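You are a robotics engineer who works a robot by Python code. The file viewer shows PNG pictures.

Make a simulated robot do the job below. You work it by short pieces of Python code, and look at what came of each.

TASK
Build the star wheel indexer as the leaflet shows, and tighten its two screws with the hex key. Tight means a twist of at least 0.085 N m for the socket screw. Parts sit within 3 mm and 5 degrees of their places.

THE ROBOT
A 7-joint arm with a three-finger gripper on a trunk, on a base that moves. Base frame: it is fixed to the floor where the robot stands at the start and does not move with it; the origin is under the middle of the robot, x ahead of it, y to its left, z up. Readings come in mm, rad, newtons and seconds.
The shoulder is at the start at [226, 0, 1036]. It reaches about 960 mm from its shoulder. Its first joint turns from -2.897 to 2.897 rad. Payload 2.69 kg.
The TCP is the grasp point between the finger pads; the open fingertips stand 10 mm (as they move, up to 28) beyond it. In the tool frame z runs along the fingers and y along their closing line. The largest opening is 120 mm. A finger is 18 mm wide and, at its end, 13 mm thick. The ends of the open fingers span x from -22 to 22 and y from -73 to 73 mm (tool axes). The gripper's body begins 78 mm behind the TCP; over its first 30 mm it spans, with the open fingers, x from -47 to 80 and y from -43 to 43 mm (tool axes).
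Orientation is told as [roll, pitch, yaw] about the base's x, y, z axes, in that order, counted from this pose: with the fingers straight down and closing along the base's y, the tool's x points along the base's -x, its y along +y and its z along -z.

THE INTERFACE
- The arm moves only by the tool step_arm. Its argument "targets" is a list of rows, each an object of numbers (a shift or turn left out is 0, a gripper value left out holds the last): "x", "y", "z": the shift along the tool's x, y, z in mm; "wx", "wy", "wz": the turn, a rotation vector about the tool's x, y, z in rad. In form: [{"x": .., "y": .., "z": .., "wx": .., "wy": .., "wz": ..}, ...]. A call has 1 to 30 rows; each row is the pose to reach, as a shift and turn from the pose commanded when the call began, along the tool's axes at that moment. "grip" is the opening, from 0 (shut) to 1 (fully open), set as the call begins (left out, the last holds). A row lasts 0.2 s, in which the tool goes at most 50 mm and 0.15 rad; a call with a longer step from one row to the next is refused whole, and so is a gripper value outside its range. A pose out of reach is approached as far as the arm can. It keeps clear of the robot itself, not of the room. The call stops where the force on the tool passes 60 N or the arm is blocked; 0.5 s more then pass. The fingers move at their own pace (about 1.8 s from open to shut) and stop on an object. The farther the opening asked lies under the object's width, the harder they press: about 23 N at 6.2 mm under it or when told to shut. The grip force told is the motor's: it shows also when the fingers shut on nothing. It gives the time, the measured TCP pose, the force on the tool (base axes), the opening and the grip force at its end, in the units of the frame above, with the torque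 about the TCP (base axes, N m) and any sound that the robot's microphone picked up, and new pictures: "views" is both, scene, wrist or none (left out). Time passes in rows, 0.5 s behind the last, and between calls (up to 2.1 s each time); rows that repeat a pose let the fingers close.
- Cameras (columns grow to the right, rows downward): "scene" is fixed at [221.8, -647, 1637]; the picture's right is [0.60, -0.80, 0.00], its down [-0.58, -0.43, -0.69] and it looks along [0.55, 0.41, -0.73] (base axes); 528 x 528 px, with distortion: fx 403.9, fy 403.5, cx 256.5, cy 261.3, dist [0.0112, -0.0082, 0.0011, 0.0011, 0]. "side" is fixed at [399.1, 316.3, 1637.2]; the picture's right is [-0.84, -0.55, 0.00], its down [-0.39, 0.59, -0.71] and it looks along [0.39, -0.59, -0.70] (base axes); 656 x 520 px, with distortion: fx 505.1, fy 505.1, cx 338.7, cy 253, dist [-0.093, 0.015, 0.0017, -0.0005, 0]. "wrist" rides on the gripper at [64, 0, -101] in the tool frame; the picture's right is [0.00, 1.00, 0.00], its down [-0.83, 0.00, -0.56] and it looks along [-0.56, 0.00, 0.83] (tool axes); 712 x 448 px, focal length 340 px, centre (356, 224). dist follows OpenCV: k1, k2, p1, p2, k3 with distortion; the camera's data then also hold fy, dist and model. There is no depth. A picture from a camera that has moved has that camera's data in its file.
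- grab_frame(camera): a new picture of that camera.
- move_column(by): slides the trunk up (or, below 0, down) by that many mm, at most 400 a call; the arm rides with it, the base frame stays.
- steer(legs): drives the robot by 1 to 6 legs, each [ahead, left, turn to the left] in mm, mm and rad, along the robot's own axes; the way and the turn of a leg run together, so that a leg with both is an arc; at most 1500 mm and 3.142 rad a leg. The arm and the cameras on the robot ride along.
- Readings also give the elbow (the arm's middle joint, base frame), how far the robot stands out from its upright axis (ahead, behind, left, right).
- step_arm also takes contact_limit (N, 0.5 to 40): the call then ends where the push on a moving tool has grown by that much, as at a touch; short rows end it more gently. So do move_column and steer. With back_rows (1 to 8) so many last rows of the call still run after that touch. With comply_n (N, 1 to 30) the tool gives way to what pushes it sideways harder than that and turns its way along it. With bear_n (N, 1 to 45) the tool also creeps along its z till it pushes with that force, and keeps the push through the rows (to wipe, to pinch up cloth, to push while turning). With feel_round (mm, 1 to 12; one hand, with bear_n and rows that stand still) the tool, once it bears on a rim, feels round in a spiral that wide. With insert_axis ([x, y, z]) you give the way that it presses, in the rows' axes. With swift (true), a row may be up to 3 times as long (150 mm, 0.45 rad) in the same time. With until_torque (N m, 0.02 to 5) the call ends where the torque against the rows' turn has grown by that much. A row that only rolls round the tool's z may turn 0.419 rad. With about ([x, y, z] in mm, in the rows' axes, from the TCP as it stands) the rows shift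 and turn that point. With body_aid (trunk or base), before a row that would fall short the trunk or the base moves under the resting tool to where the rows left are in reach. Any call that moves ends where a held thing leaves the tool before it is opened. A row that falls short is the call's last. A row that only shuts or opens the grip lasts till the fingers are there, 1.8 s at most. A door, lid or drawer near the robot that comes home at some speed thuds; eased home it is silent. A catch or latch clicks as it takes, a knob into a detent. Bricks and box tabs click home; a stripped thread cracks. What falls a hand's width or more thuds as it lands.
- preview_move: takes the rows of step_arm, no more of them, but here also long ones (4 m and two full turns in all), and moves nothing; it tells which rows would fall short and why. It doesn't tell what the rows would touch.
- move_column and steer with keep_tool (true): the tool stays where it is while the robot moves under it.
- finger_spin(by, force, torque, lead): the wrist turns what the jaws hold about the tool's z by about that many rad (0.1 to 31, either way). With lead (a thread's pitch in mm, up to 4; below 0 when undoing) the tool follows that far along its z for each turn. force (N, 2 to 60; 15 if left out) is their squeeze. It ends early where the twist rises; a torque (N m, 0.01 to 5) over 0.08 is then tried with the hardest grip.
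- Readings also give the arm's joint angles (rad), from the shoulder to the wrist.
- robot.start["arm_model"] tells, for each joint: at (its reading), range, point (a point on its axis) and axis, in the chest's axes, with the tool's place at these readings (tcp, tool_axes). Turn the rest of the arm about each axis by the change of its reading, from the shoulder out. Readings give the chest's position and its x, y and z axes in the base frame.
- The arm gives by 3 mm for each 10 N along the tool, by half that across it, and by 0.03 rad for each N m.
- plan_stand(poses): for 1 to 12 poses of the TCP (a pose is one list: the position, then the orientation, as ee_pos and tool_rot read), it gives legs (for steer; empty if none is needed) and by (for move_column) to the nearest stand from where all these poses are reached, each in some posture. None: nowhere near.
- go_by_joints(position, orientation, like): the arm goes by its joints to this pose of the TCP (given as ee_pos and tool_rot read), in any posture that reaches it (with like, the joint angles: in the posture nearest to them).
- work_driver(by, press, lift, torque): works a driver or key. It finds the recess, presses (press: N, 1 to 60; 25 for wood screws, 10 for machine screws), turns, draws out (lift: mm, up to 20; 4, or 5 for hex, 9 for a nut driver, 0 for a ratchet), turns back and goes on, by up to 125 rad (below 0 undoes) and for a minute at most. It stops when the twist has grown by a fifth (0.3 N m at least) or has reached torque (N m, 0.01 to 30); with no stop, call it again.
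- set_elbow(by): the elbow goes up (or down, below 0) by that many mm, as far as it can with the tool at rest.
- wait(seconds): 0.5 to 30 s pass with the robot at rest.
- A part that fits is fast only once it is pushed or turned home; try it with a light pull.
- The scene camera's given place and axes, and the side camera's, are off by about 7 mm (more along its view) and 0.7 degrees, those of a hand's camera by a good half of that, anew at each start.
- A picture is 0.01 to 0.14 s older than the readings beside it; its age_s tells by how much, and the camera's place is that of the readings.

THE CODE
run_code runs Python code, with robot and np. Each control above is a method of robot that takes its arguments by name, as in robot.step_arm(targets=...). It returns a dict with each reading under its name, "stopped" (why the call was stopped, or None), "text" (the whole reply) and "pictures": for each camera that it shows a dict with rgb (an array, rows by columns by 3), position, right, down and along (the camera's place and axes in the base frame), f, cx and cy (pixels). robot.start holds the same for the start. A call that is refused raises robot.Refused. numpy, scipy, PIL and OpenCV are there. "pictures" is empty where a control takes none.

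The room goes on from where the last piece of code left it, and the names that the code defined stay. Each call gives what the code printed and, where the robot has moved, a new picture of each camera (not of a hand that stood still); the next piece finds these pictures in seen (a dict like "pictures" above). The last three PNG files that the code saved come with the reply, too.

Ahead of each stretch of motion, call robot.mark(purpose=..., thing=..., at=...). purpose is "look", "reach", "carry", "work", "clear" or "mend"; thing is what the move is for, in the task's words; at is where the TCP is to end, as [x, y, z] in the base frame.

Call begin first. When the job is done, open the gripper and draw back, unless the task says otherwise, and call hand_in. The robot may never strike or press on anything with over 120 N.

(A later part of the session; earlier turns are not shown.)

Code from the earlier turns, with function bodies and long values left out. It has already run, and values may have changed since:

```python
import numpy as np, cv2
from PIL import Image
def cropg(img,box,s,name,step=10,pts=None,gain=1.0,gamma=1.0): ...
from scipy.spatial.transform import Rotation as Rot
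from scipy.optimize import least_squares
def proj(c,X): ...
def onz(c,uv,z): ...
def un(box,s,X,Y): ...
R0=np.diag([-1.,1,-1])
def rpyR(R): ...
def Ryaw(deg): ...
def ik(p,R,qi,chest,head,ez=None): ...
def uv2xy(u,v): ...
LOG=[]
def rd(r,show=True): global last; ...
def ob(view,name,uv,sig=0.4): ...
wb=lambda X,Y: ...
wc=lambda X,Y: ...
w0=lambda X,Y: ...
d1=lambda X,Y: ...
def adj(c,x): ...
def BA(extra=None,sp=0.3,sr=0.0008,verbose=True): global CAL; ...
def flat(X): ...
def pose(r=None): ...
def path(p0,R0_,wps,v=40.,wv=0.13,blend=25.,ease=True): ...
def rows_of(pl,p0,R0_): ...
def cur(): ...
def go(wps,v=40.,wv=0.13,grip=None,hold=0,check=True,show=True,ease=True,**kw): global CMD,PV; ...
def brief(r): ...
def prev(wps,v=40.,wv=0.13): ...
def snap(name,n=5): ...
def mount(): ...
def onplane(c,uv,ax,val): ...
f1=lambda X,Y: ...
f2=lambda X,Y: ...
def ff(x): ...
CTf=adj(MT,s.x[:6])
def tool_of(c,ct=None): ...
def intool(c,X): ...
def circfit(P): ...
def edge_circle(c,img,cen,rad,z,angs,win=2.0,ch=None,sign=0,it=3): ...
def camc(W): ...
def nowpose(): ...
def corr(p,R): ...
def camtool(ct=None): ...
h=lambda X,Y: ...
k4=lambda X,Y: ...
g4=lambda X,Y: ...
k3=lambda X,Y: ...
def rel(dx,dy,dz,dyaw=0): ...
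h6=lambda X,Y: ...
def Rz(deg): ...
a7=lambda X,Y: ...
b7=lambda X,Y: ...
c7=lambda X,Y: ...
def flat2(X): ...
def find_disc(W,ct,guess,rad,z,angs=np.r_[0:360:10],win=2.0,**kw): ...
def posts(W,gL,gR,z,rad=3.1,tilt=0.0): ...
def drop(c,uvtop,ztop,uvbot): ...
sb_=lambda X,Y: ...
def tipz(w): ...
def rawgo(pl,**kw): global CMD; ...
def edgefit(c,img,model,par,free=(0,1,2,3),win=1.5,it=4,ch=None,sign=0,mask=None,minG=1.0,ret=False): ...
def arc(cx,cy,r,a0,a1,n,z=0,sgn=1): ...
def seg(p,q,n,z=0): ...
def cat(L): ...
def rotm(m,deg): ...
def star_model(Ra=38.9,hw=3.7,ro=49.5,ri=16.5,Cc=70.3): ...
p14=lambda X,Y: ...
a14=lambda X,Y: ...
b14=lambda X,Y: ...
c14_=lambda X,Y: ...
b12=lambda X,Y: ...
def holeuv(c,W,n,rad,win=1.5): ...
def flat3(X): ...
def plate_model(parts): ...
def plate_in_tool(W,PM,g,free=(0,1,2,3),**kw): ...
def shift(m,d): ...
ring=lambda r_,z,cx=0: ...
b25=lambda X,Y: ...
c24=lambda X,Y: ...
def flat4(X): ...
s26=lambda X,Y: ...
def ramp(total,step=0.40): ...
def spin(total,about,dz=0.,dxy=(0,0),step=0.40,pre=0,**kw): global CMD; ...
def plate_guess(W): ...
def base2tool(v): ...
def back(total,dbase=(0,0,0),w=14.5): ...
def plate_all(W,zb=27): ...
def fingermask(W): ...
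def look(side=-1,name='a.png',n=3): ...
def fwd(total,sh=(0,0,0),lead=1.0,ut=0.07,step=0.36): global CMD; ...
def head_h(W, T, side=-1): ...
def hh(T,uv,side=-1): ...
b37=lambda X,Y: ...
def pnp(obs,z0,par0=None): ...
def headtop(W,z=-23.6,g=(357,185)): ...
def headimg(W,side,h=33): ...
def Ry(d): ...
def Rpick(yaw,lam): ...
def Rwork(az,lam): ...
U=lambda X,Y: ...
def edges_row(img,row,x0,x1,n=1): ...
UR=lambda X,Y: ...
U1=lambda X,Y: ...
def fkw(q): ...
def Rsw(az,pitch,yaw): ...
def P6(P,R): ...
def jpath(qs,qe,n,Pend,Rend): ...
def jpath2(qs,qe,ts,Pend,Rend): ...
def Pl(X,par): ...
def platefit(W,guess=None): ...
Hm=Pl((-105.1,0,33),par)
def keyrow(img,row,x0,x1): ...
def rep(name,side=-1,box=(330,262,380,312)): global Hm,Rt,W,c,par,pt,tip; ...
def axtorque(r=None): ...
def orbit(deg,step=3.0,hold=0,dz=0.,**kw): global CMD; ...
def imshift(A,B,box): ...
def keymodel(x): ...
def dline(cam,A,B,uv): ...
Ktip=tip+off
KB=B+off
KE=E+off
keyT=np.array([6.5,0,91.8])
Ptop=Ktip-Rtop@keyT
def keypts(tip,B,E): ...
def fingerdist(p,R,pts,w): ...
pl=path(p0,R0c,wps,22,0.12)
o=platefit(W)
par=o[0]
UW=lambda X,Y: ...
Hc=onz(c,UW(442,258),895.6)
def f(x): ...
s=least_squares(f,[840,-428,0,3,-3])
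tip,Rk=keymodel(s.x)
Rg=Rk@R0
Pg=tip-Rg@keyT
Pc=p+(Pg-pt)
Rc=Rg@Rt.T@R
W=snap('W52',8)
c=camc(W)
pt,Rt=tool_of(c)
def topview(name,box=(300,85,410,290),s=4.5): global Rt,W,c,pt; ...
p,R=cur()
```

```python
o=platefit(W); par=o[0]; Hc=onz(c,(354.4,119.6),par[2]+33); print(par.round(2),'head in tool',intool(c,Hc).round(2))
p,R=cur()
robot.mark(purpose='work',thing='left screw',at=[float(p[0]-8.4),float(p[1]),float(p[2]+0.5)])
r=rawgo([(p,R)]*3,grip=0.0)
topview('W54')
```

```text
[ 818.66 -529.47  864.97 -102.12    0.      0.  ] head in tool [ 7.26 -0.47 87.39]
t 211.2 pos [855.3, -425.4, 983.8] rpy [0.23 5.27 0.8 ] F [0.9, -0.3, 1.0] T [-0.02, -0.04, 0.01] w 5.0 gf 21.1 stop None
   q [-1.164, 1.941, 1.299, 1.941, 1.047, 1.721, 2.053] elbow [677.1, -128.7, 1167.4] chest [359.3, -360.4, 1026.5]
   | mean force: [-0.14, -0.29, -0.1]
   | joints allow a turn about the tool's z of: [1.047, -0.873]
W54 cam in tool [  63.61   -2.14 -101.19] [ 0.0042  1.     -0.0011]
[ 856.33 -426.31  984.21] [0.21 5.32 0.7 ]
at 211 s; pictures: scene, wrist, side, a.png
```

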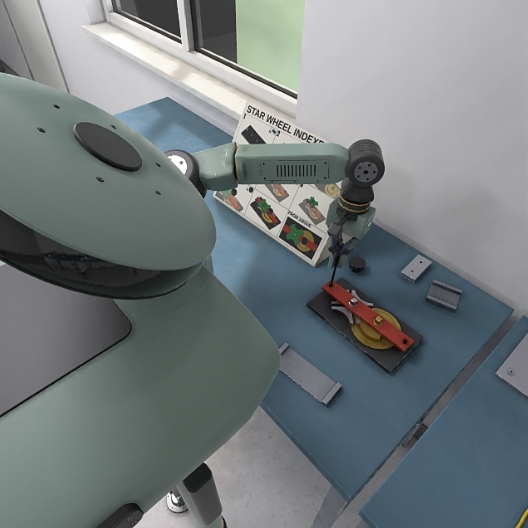

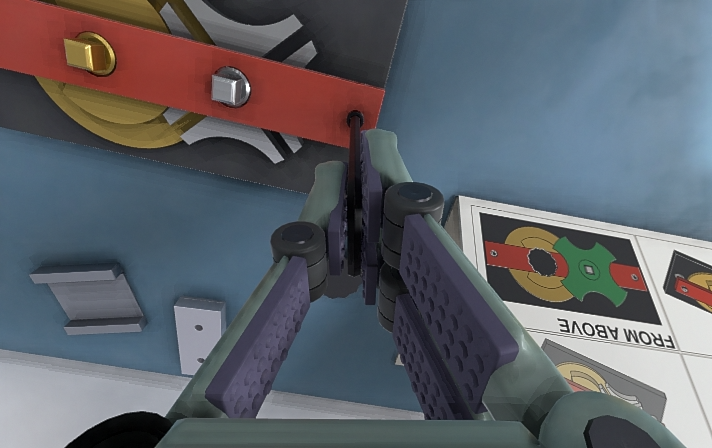

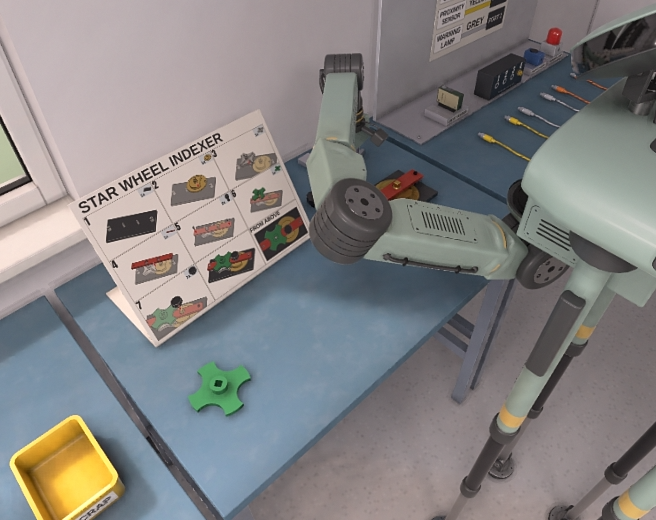

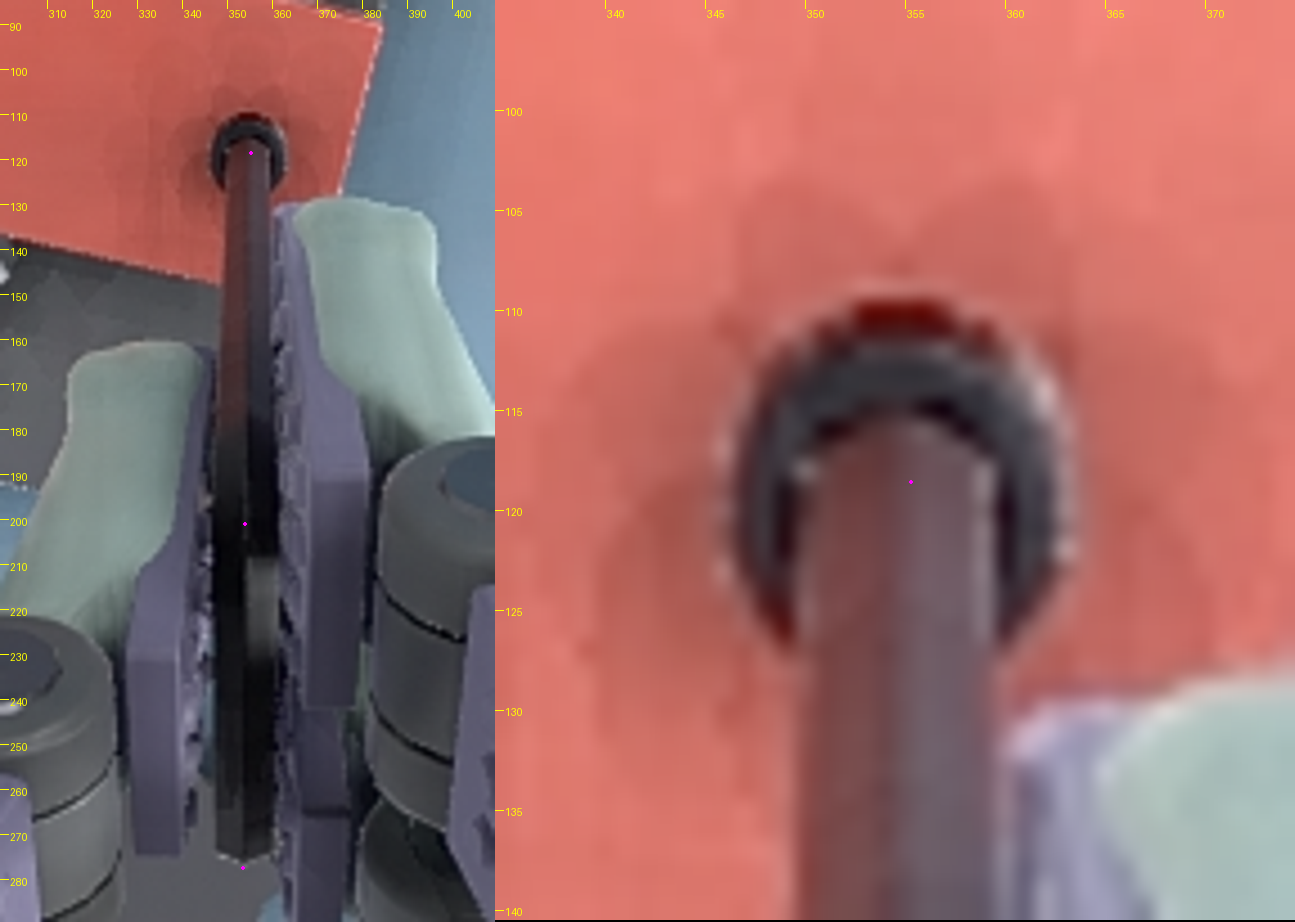

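```python
keyT=np.array([6.8,-0.4,91.5])
def keytorque(r=None):
    r=r or last; p,R=pose(r); F=np.array(r.get('mean force',r['force']),float); T=np.array(r['ft_torque'],float)
    return (T+np.cross(-(R@keyT)*1e-3,F))[2]
p,R=cur(); Rup=Ryaw(0.7); w=Rot.from_matrix(R.T@Rup).as_rotvec(); print(np.degrees(w))
rows=[dict(wx=float(w[0]*k),wy=float(w[1]*k),wz=float(w[2]*k)) for k in (0.12,0.36,0.64,0.88,1.0)]
r=rd(robot.step_arm(targets=rows,about=[float(a) for a in keyT],bear_n=5),False); CMD=None; brief(r); print(keytorque())
if np.hypot(*r['force'][:2])<5 and not r['stopped']:
    rows=[dict(wz=float(0.025*k)) for k in range(1,23)]
    r=rd(robot.step_arm(targets=rows,about=[float(a) for a in keyT],bear_n=5,until_torque=0.16),False); brief(r); print(keytorque())
topview('W55')
```

```text
[-0.08788085 -5.13801955 -0.02868191]
t 212.6 pos [847.3, -425.3, 982.9] rpy [ 0.11 -0.4   1.03] F [0.6, -0.3, 5.3] T [0.0, -0.03, -0.03] w 5.0 gf 21.7 stop None
   q [-1.218, 1.946, 1.253, 2.039, 1.098, 1.665, 2.009] elbow [662.0, -119.2, 1166.9] chest [359.0, -360.4, 1026.5]
   | joints allow a turn about the tool's z of: [1.047, -0.698]
-0.032043024945053074
t 217.4 pos [846.6, -430.2, 983.2] rpy [  0.06   0.23 -30.54] F [-0.3, -0.3, 4.8] T [0.0, 0.06, 0.07] w 5.0 gf 20.8 stop None
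   q [-1.171, 1.854, 1.206, 2.032, 1.148, 1.758, 2.508] elbow [683.1, -120.6, 1138.6] chest [359.2, -360.4, 1026.5]
   | joints allow a turn about the tool's z of: [0.524, -1.396]
0.06708875858624241
W55 cam in tool [  63.79    0.67 -101.75] [ 3.8e-03  1.0e+00 -6.0e-04]
[ 848.31 -429.1   984.34] [ 2.000e-02  2.100e-01 -3.066e+01]
at 217 s; pictures: scene, wrist, side, a.png
```

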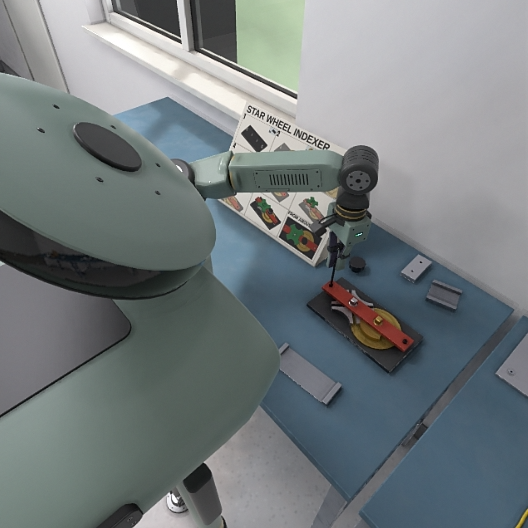

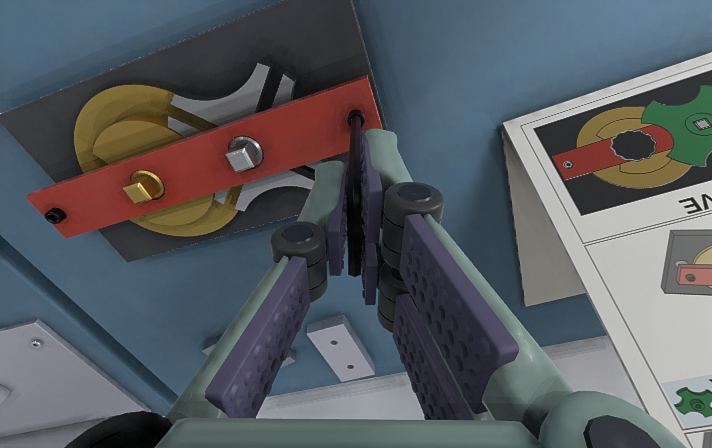

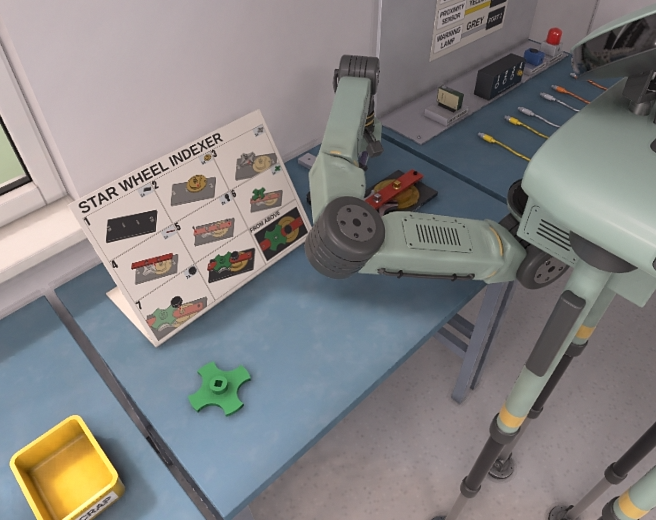

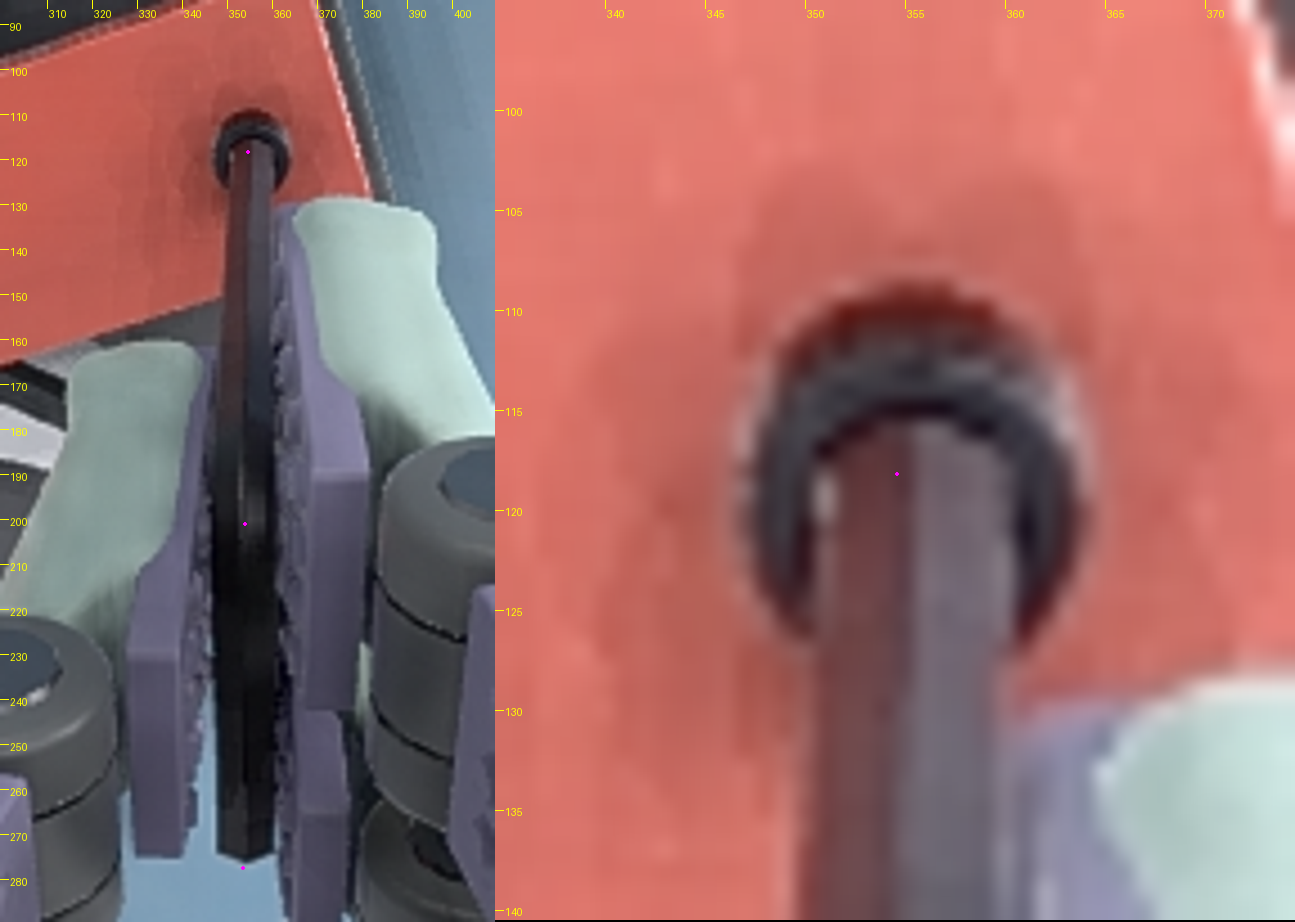

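```python
o=platefit(W); print('plate',o[0].round(2))
zero=[l['ft_torque'][2] for l in LOG if abs(l['force'][2])<1 and l['gripper_force']<1]; print('idle Tz',np.mean(zero).round(4),np.std(zero).round(4),len(zero))
rows=[dict(wz=float(0.025*k)) for k in range(1,13)]
r=rd(robot.step_arm(targets=rows,about=[float(a) for a in keyT],bear_n=5,until_torque=0.08),False); brief(r); ts=[keytorque()]
for i in range(3):
    r=rd(robot.wait(seconds=0.5),False); ts.append(keytorque()); print(r['force'],r['ft_torque'])
print(np.round(ts,3),np.mean(ts))
topview('W56'); o=platefit(W); print('plate',o[0].round(2))
```

```text
plate [ 820.21 -527.86  862.2  -102.21    0.      0.  ]
idle Tz 0.0061 0.0195 36
t 222.7 pos [845.2, -431.3, 984.0] rpy [  0.17   0.23 -47.44] F [0.0, -0.4, 6.2] T [0.0, 0.06, 0.13] w 5.0 gf 21.4 stop None
   q [-1.147, 1.808, 1.18, 2.035, 1.175, 1.805, 2.775] elbow [687.7, -122.9, 1126.4] chest [359.1, -360.5, 1026.5]
   | joints allow a turn about the tool's z of: [0.175, -1.745]
[0.5, -0.6, 5.3] [-0.01, 0.07, 0.09]
[0.5, -0.8, 5.1] [0.0, 0.05, 0.12]
[0.4, 0.2, 5.8] [0.02, 0.05, 0.1]
[0.128 0.088 0.121 0.1  ] 0.10932349168405836
W56 cam in tool [  62.65   -0.37 -101.61] [ 0.0048  1.     -0.0011]
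[ 847.18 -431.82  984.84] [-1.000e-02  3.000e-01 -4.768e+01]
plate [ 820.4  -528.71  862.71 -102.18    0.      0.  ]
at 224 s; pictures: scene, wrist, side, a.png
```

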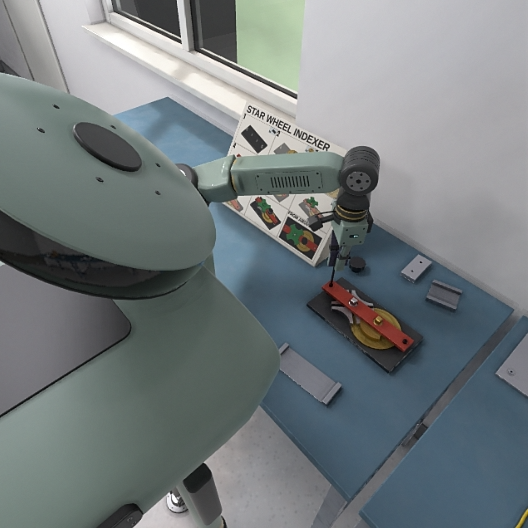

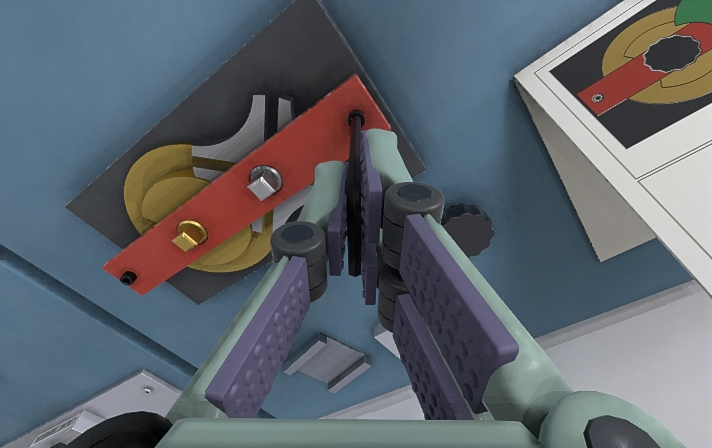

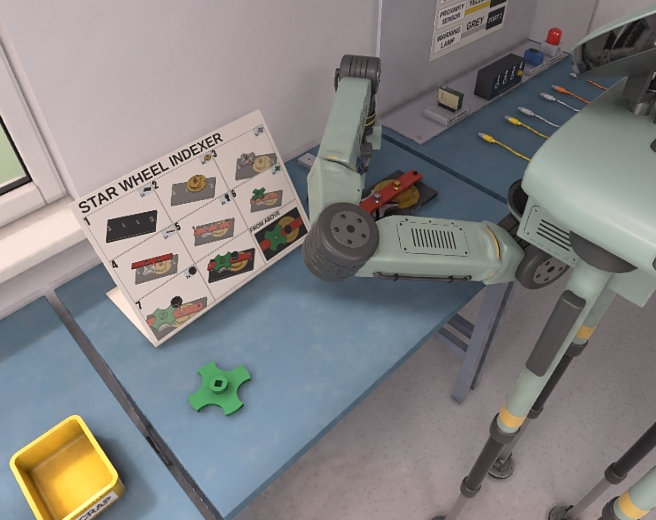

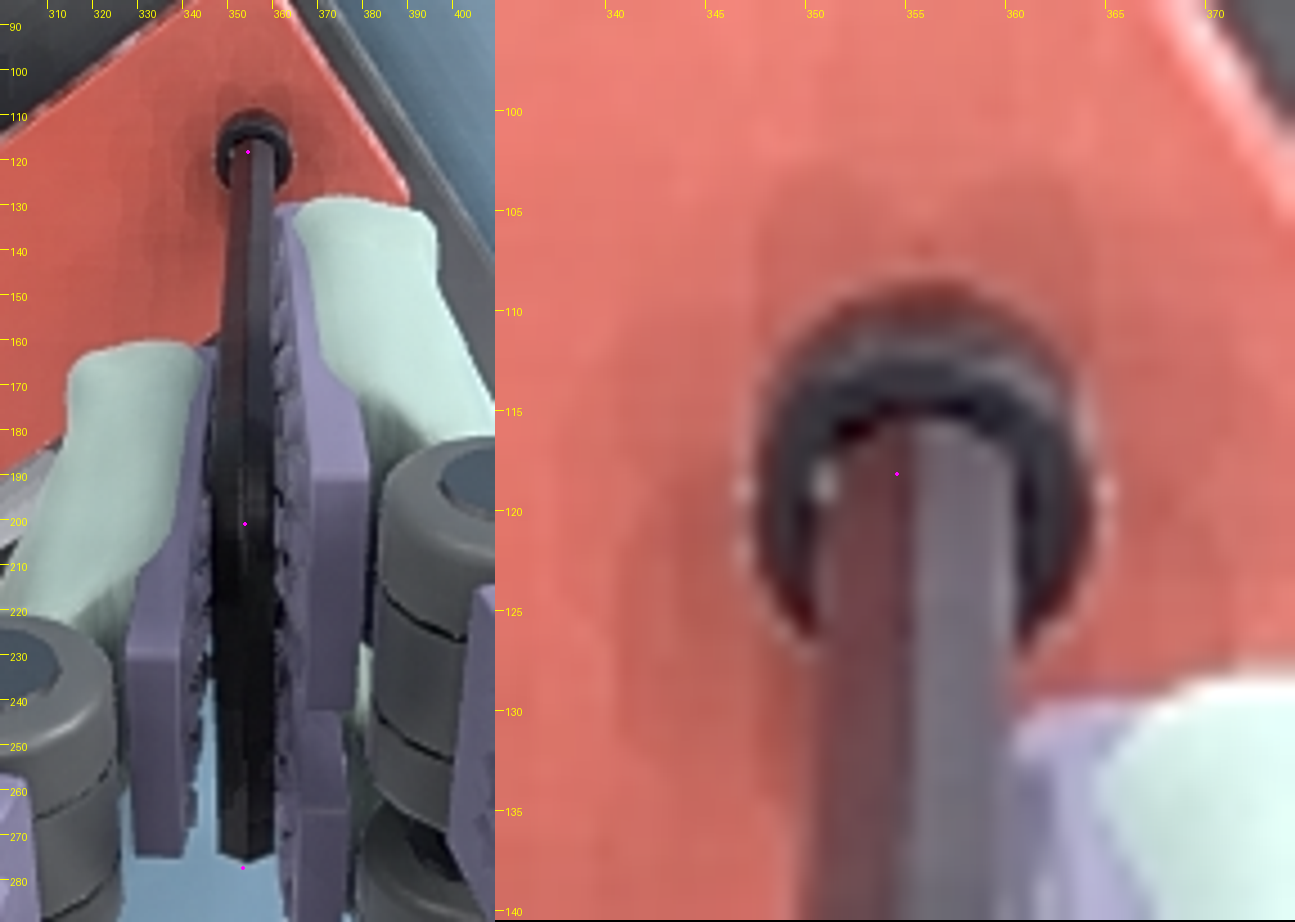

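```python
rows=[dict(wz=float(0.025*k)) for k in range(1,8)]
print(robot.preview_move(targets=rows)['text'])
r=rd(robot.step_arm(targets=rows,about=[float(a) for a in keyT],bear_n=5,until_torque=0.08),False); brief(r); ts=[keytorque()]
for i in range(3):
    r=rd(robot.wait(seconds=0.5),False); ts.append(keytorque()); print(r['force'],r['ft_torque'])
print(np.round(ts,3),np.mean(ts))
topview('W57'); o=platefit(W); print('plate',o[0].round(2))
```

```text
every row is in reach
t 226.8 pos [845.1, -431.8, 984.0] rpy [ -0.17   0.46 -53.51] F [0.5, -0.1, -0.7] T [-0.01, -0.03, 0.03] w 5.0 gf 21.1 stop stopped in row 5: the torque grew by the amount asked; the commanded pose is now the measured one
   q [-1.138, 1.792, 1.171, 2.033, 1.18, 1.822, 2.875] elbow [691.5, -121.9, 1116.5] chest [359.3, -360.4, 1026.4]
   | joints allow a turn about the tool's z of: [0.175, -1.745]
   | stopped in row 5: the torque grew by the amount asked; the commanded pose is now the measured one
[-0.2, -0.3, -0.9] [-0.04, 0.0, 0.04]
[-0.5, -0.4, 0.0] [-0.01, -0.02, 0.06]
[0.3, -0.4, 0.1] [0.01, -0.02, 0.05]
[0.032 0.042 0.062 0.053] 0.04711763203706532
W57 cam in tool [  63.64   -1.34 -100.89] [5.5e-03 1.0e+00 6.0e-04]
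[ 845.59 -432.66  984.19] [ -0.27   0.51 -53.54]
plate [ 818.91 -528.58  862.87 -102.16    0.      0.  ]
at 228 s; pictures: scene, wrist, side, a.png
```

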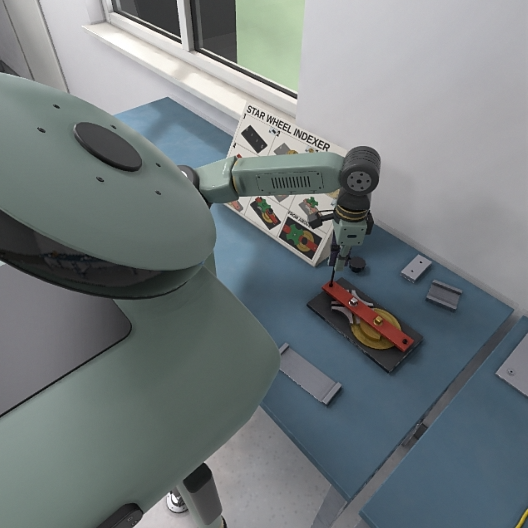

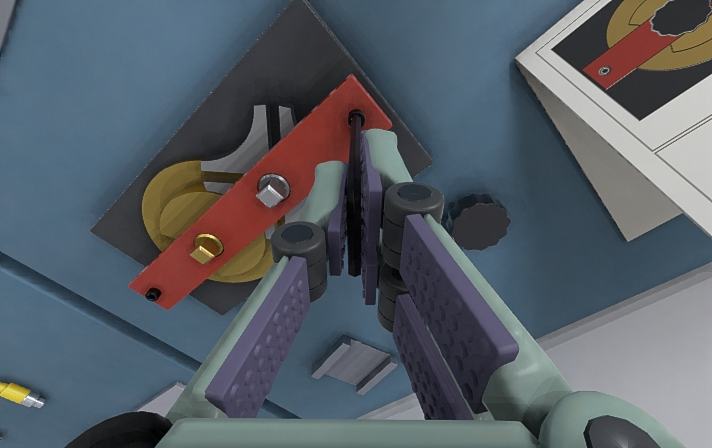

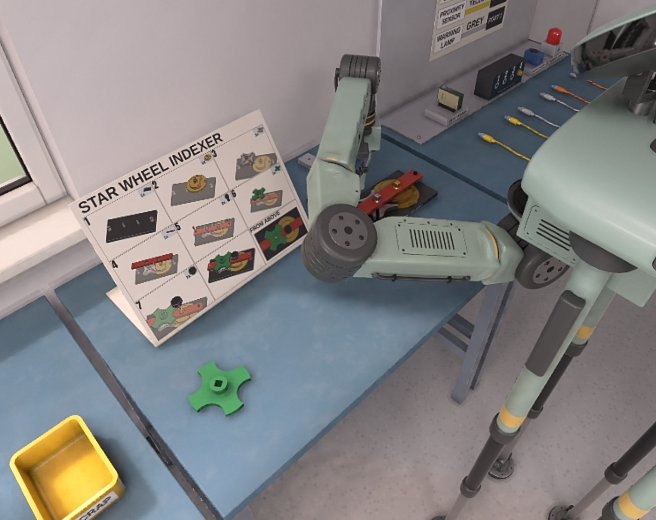

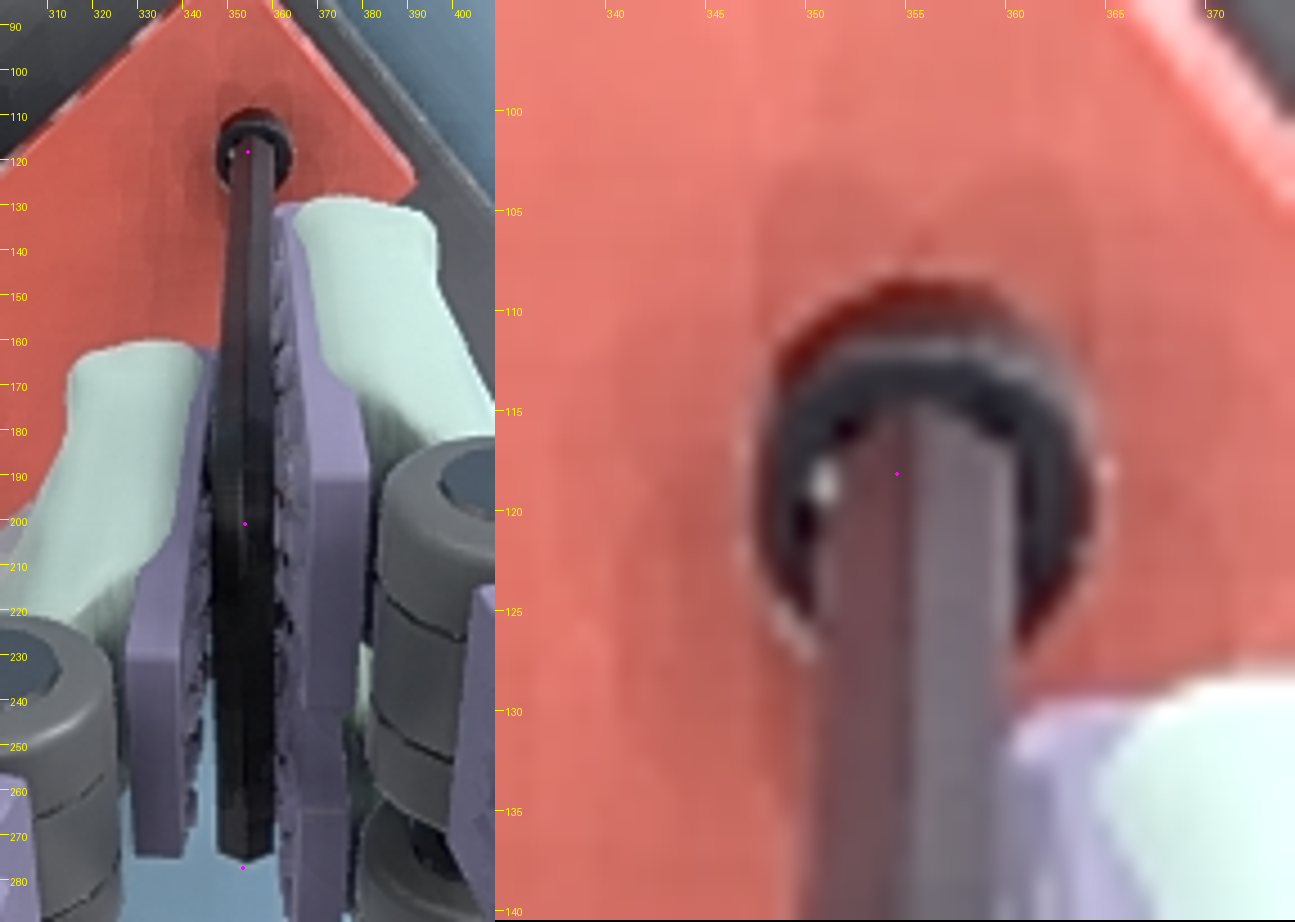

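```python
rows=[dict(wz=float(0.02*k)) for k in range(1,6)]
print(robot.preview_move(targets=rows)['text'])
r=rd(robot.step_arm(targets=rows,about=[float(a) for a in keyT],bear_n=5,until_torque=0.2),False); brief(r); ts=[keytorque()]
for i in range(3):
    r=rd(robot.wait(seconds=0.5),False); ts.append(keytorque()); print(r['force'],r['ft_torque'])
print(np.round(ts,3),np.mean(ts))
topview('W58'); o=platefit(W); print('plate',o[0].round(2))
```

```text
every row is in reach
t 229.9 pos [844.5, -433.4, 983.7] rpy [ -0.29   0.8  -58.5 ] F [1.0, -0.8, 5.7] T [0.02, 0.04, 0.16] w 5.0 gf 21.1 stop None
   q [-1.129, 1.78, 1.166, 2.03, 1.185, 1.838, 2.957] elbow [695.2, -127.1, 1116.1] chest [359.1, -360.4, 1026.5]
   | joints allow a turn about the tool's z of: [0.0, -1.92]
[0.8, -0.2, 5.0] [0.04, 0.07, 0.12]
[0.3, -0.9, 4.9] [0.03, 0.08, 0.17]
[1.4, -0.9, 4.8] [0.03, 0.04, 0.13]
[0.162 0.121 0.175 0.132] 0.1475470311702826
W58 cam in tool [ 6.389e+01  9.000e-02 -1.017e+02] [0.0046 1.     0.0011]
[ 845.8  -433.38  984.68] [ -0.36   0.7  -58.98]
plate [ 819.04 -530.47  861.61 -102.19    0.      0.  ]
at 231 s; pictures: scene, wrist, side, a.png
```

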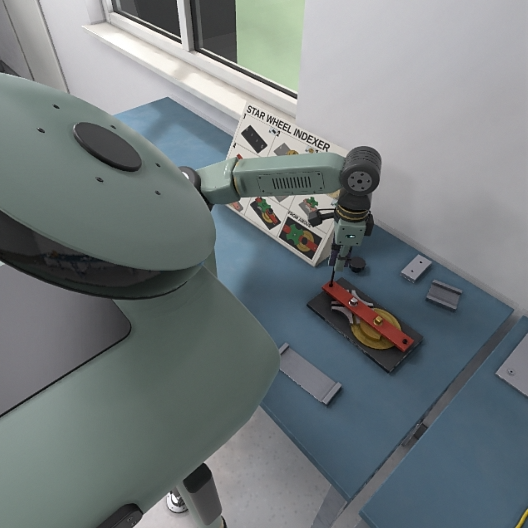

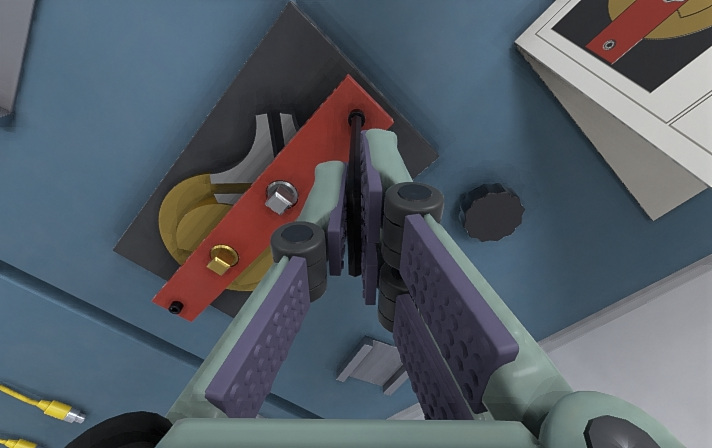

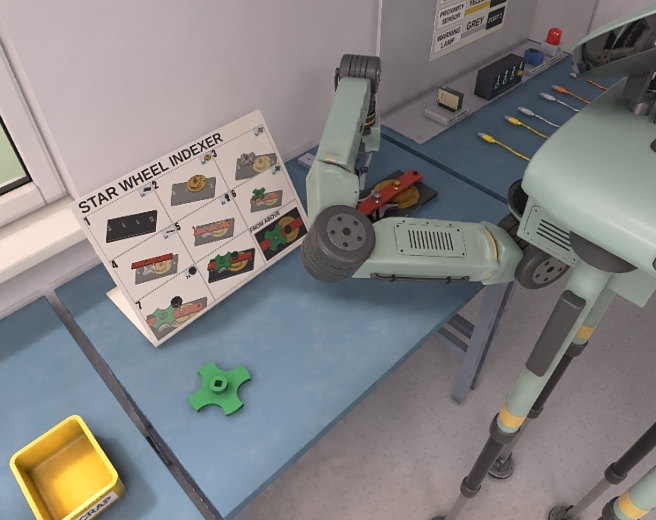

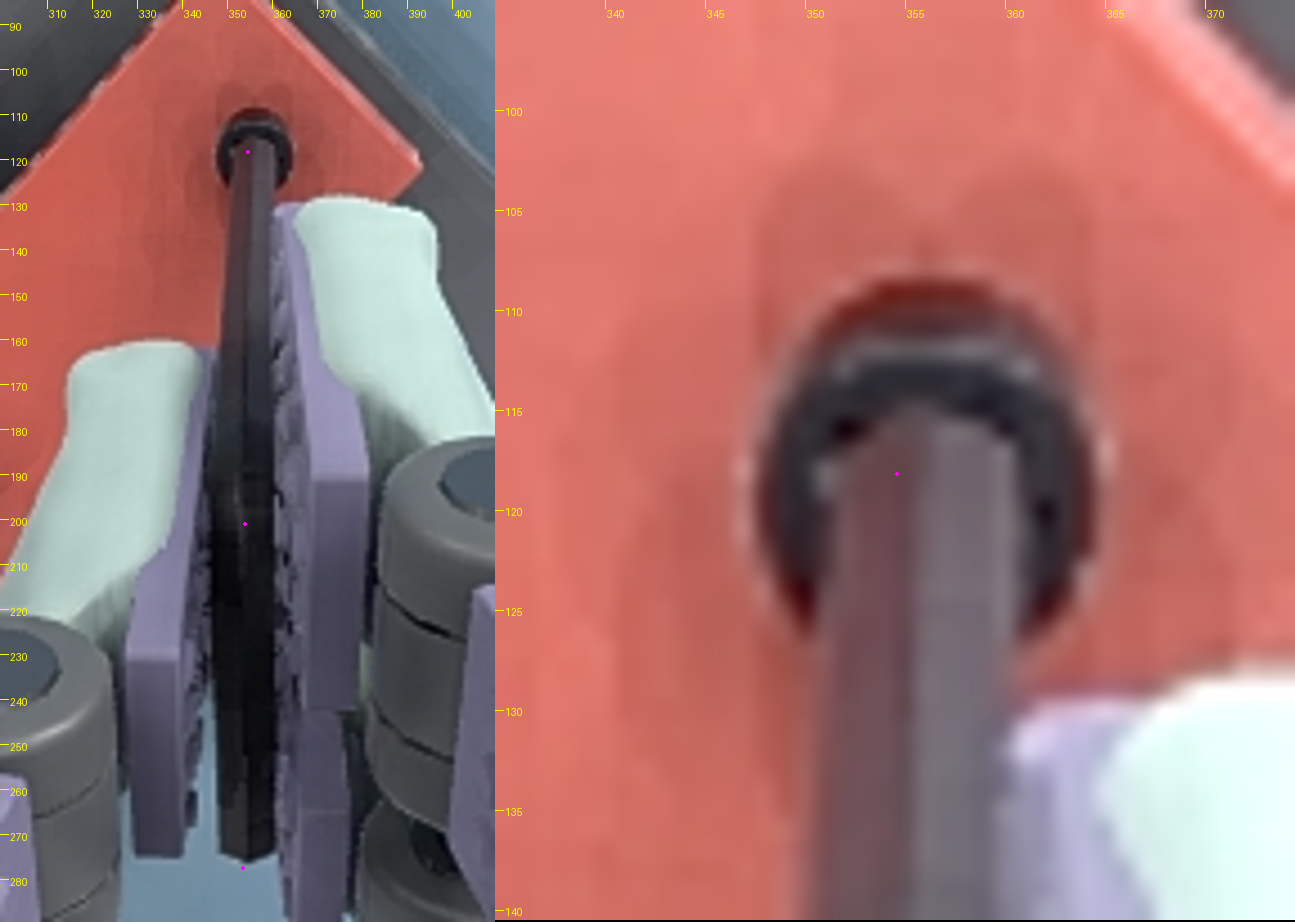

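```python
keyT=np.array([6.9,0.0,91.5])
p,R=cur(); tp=p+R@keyT; print(tp)
def kp(tip,yaw): R=Ryaw(yaw); return (np.array(tip,float)-R@keyT,R)
y0=-58.7
wps=[kp(tp+[0,0,22],y0+5),kp([820,-530,922],-10),kp([798.5,-628,915],28),kp([797.3,-633,903],31)]
robot.mark(purpose='carry',thing='hex key',at=[float(a) for a in wps[-1][0]])
R1=Rz(2.5)@R; R2=Rz(3)@R
pl=[(tp+[0,0,0.8]-R1@keyT,R1),(tp+[0,0,3]-R2@keyT,R2),(tp+[0,0,8]-R2@keyT,R2)]
pl+=path(*pl[-1],wps,28,0.13); pl.append(pl[-1]); print(len(pl),robot.preview_move(targets=rows_of(pl,p,R))['text'])
r=rawgo(pl)
def topview(name,side=1,box=(300,85,410,290),s=4.5):
    global W,c,pt,Rt,par,Hm,tip
    W=snap(name,8); c=camc(W); pt,Rt=tool_of(c); print(pt.round(2),np.degrees(rpyR(Rt)).round(2))
    o=platefit(W); par=o[0]; Hm=Pl((side*105.1,0,33),par); tip=pt+Rt@keyT; print('plate',par.round(2),round(o[1],2),o[2],'head in tool',intool(c,Hm).round(2))
    a=cropg(W['f32'],box,s,'a.png',step=10,gain=1.4,gamma=0.8,pts=list(proj(CTf,[keyT,[6.5,0,0],[-25.6,0,-2.6]])))
    b=cropg(W['f32'],(335,95,375,141),20,'a.png',step=5,gain=1.8,gamma=0.7,pts=list(proj(c,[tip,Hm])))
    im=Image.new('RGB',(a.width+b.width,max(a.height,b.height))); im.paste(a,(0,0)); im.paste(b,(a.width,0)); im.save('a.png')
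topview('W59')
```

```text
[ 840.10287363 -426.819352    892.28216612]
18 every row is in reach
t 235.2 pos [801.3, -628.5, 993.4] rpy [-0.46  0.   30.48] F [-0.7, -0.6, -0.4] T [-0.01, 0.04, 0.04] w 5.0 gf 21.7 stop None
   q [-0.654, 1.969, 1.293, 1.925, 1.105, 1.669, 1.047] elbow [766.2, -275.1, 1175.5] chest [359.5, -360.5, 1026.5]
   | joints allow a turn about the tool's z of: [2.094, -4.014]
W59 cam in tool [  63.81   -1.77 -100.79] [5.7e-03 1.0e+00 8.0e-04]
[ 802.44 -628.56  993.62] [-0.57 -0.05 30.47]
plate [ 819.62 -529.41  863.03 -101.86    0.      0.  ] 0.39 93 head in tool [5.770e+00 2.000e-02 9.759e+01]
at 235 s; pictures: scene, wrist, side, a.png
```

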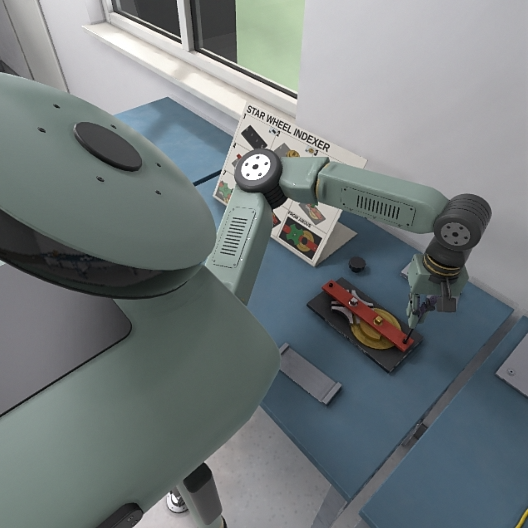

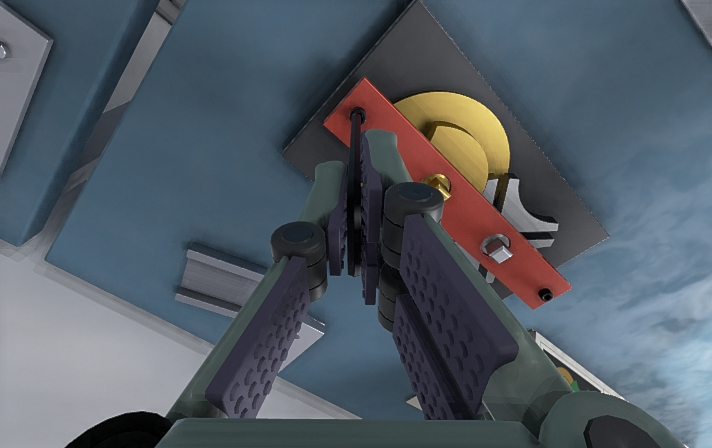

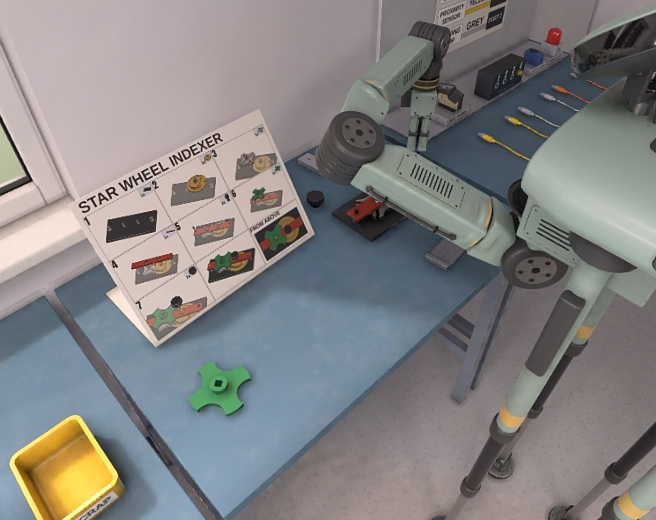

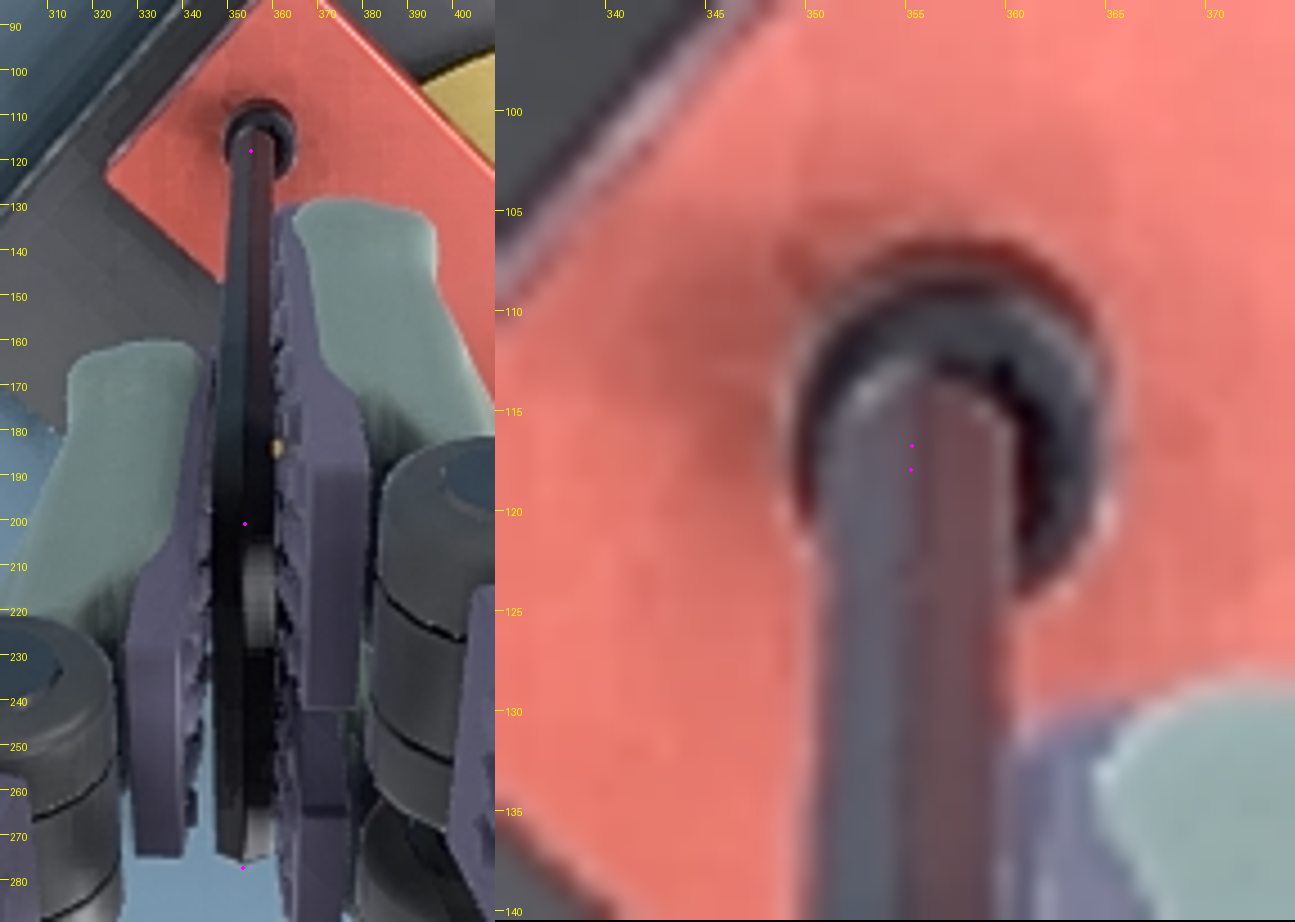

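```python
Hc=onz(c,(357.2,116.6),895.5); h=intool(c,Hc); print(h.round(2))
keyT=np.array([7.0,0.15,91.5])
d=Rt@np.r_[(h-keyT)[:2],0]; print(d.round(2))
p,R=cur()
robot.mark(purpose='carry',thing='hex key',at=[float(a) for a in p+d-[0,0,9]])
r=rawgo([(p+0.7*d-[0,0,1.5],R),(p+0.7*d-[0,0,3],R),(p+0.7*d-[0,0,4],R)])
topview('W60')
```

```text
[ 5.75  1.07 98.11]
[ 0.61  1.43 -0.01]
t 236.0 pos [802.4, -628.7, 988.8] rpy [-0.46  0.   30.42] F [0.3, 1.0, -0.2] T [-0.01, -0.02, 0.0] w 5.0 gf 21.5 stop None
   q [-0.658, 1.963, 1.299, 1.93, 1.112, 1.663, 1.049] elbow [765.1, -270.5, 1173.9] chest [359.4, -360.5, 1026.5]
   | joints allow a turn about the tool's z of: [2.094, -4.014]
W60 cam in tool [  63.64   -1.35 -100.19] [ 0.0033  1.     -0.0011]
[ 803.44 -628.29  988.41] [-0.46 -0.04 30.28]
plate [ 820.26 -529.93  861.81 -102.08    0.      0.  ] 0.28 95 head in tool [ 6.76 -0.44 93.6 ]
at 236 s; pictures: scene, wrist, side, a.png
```

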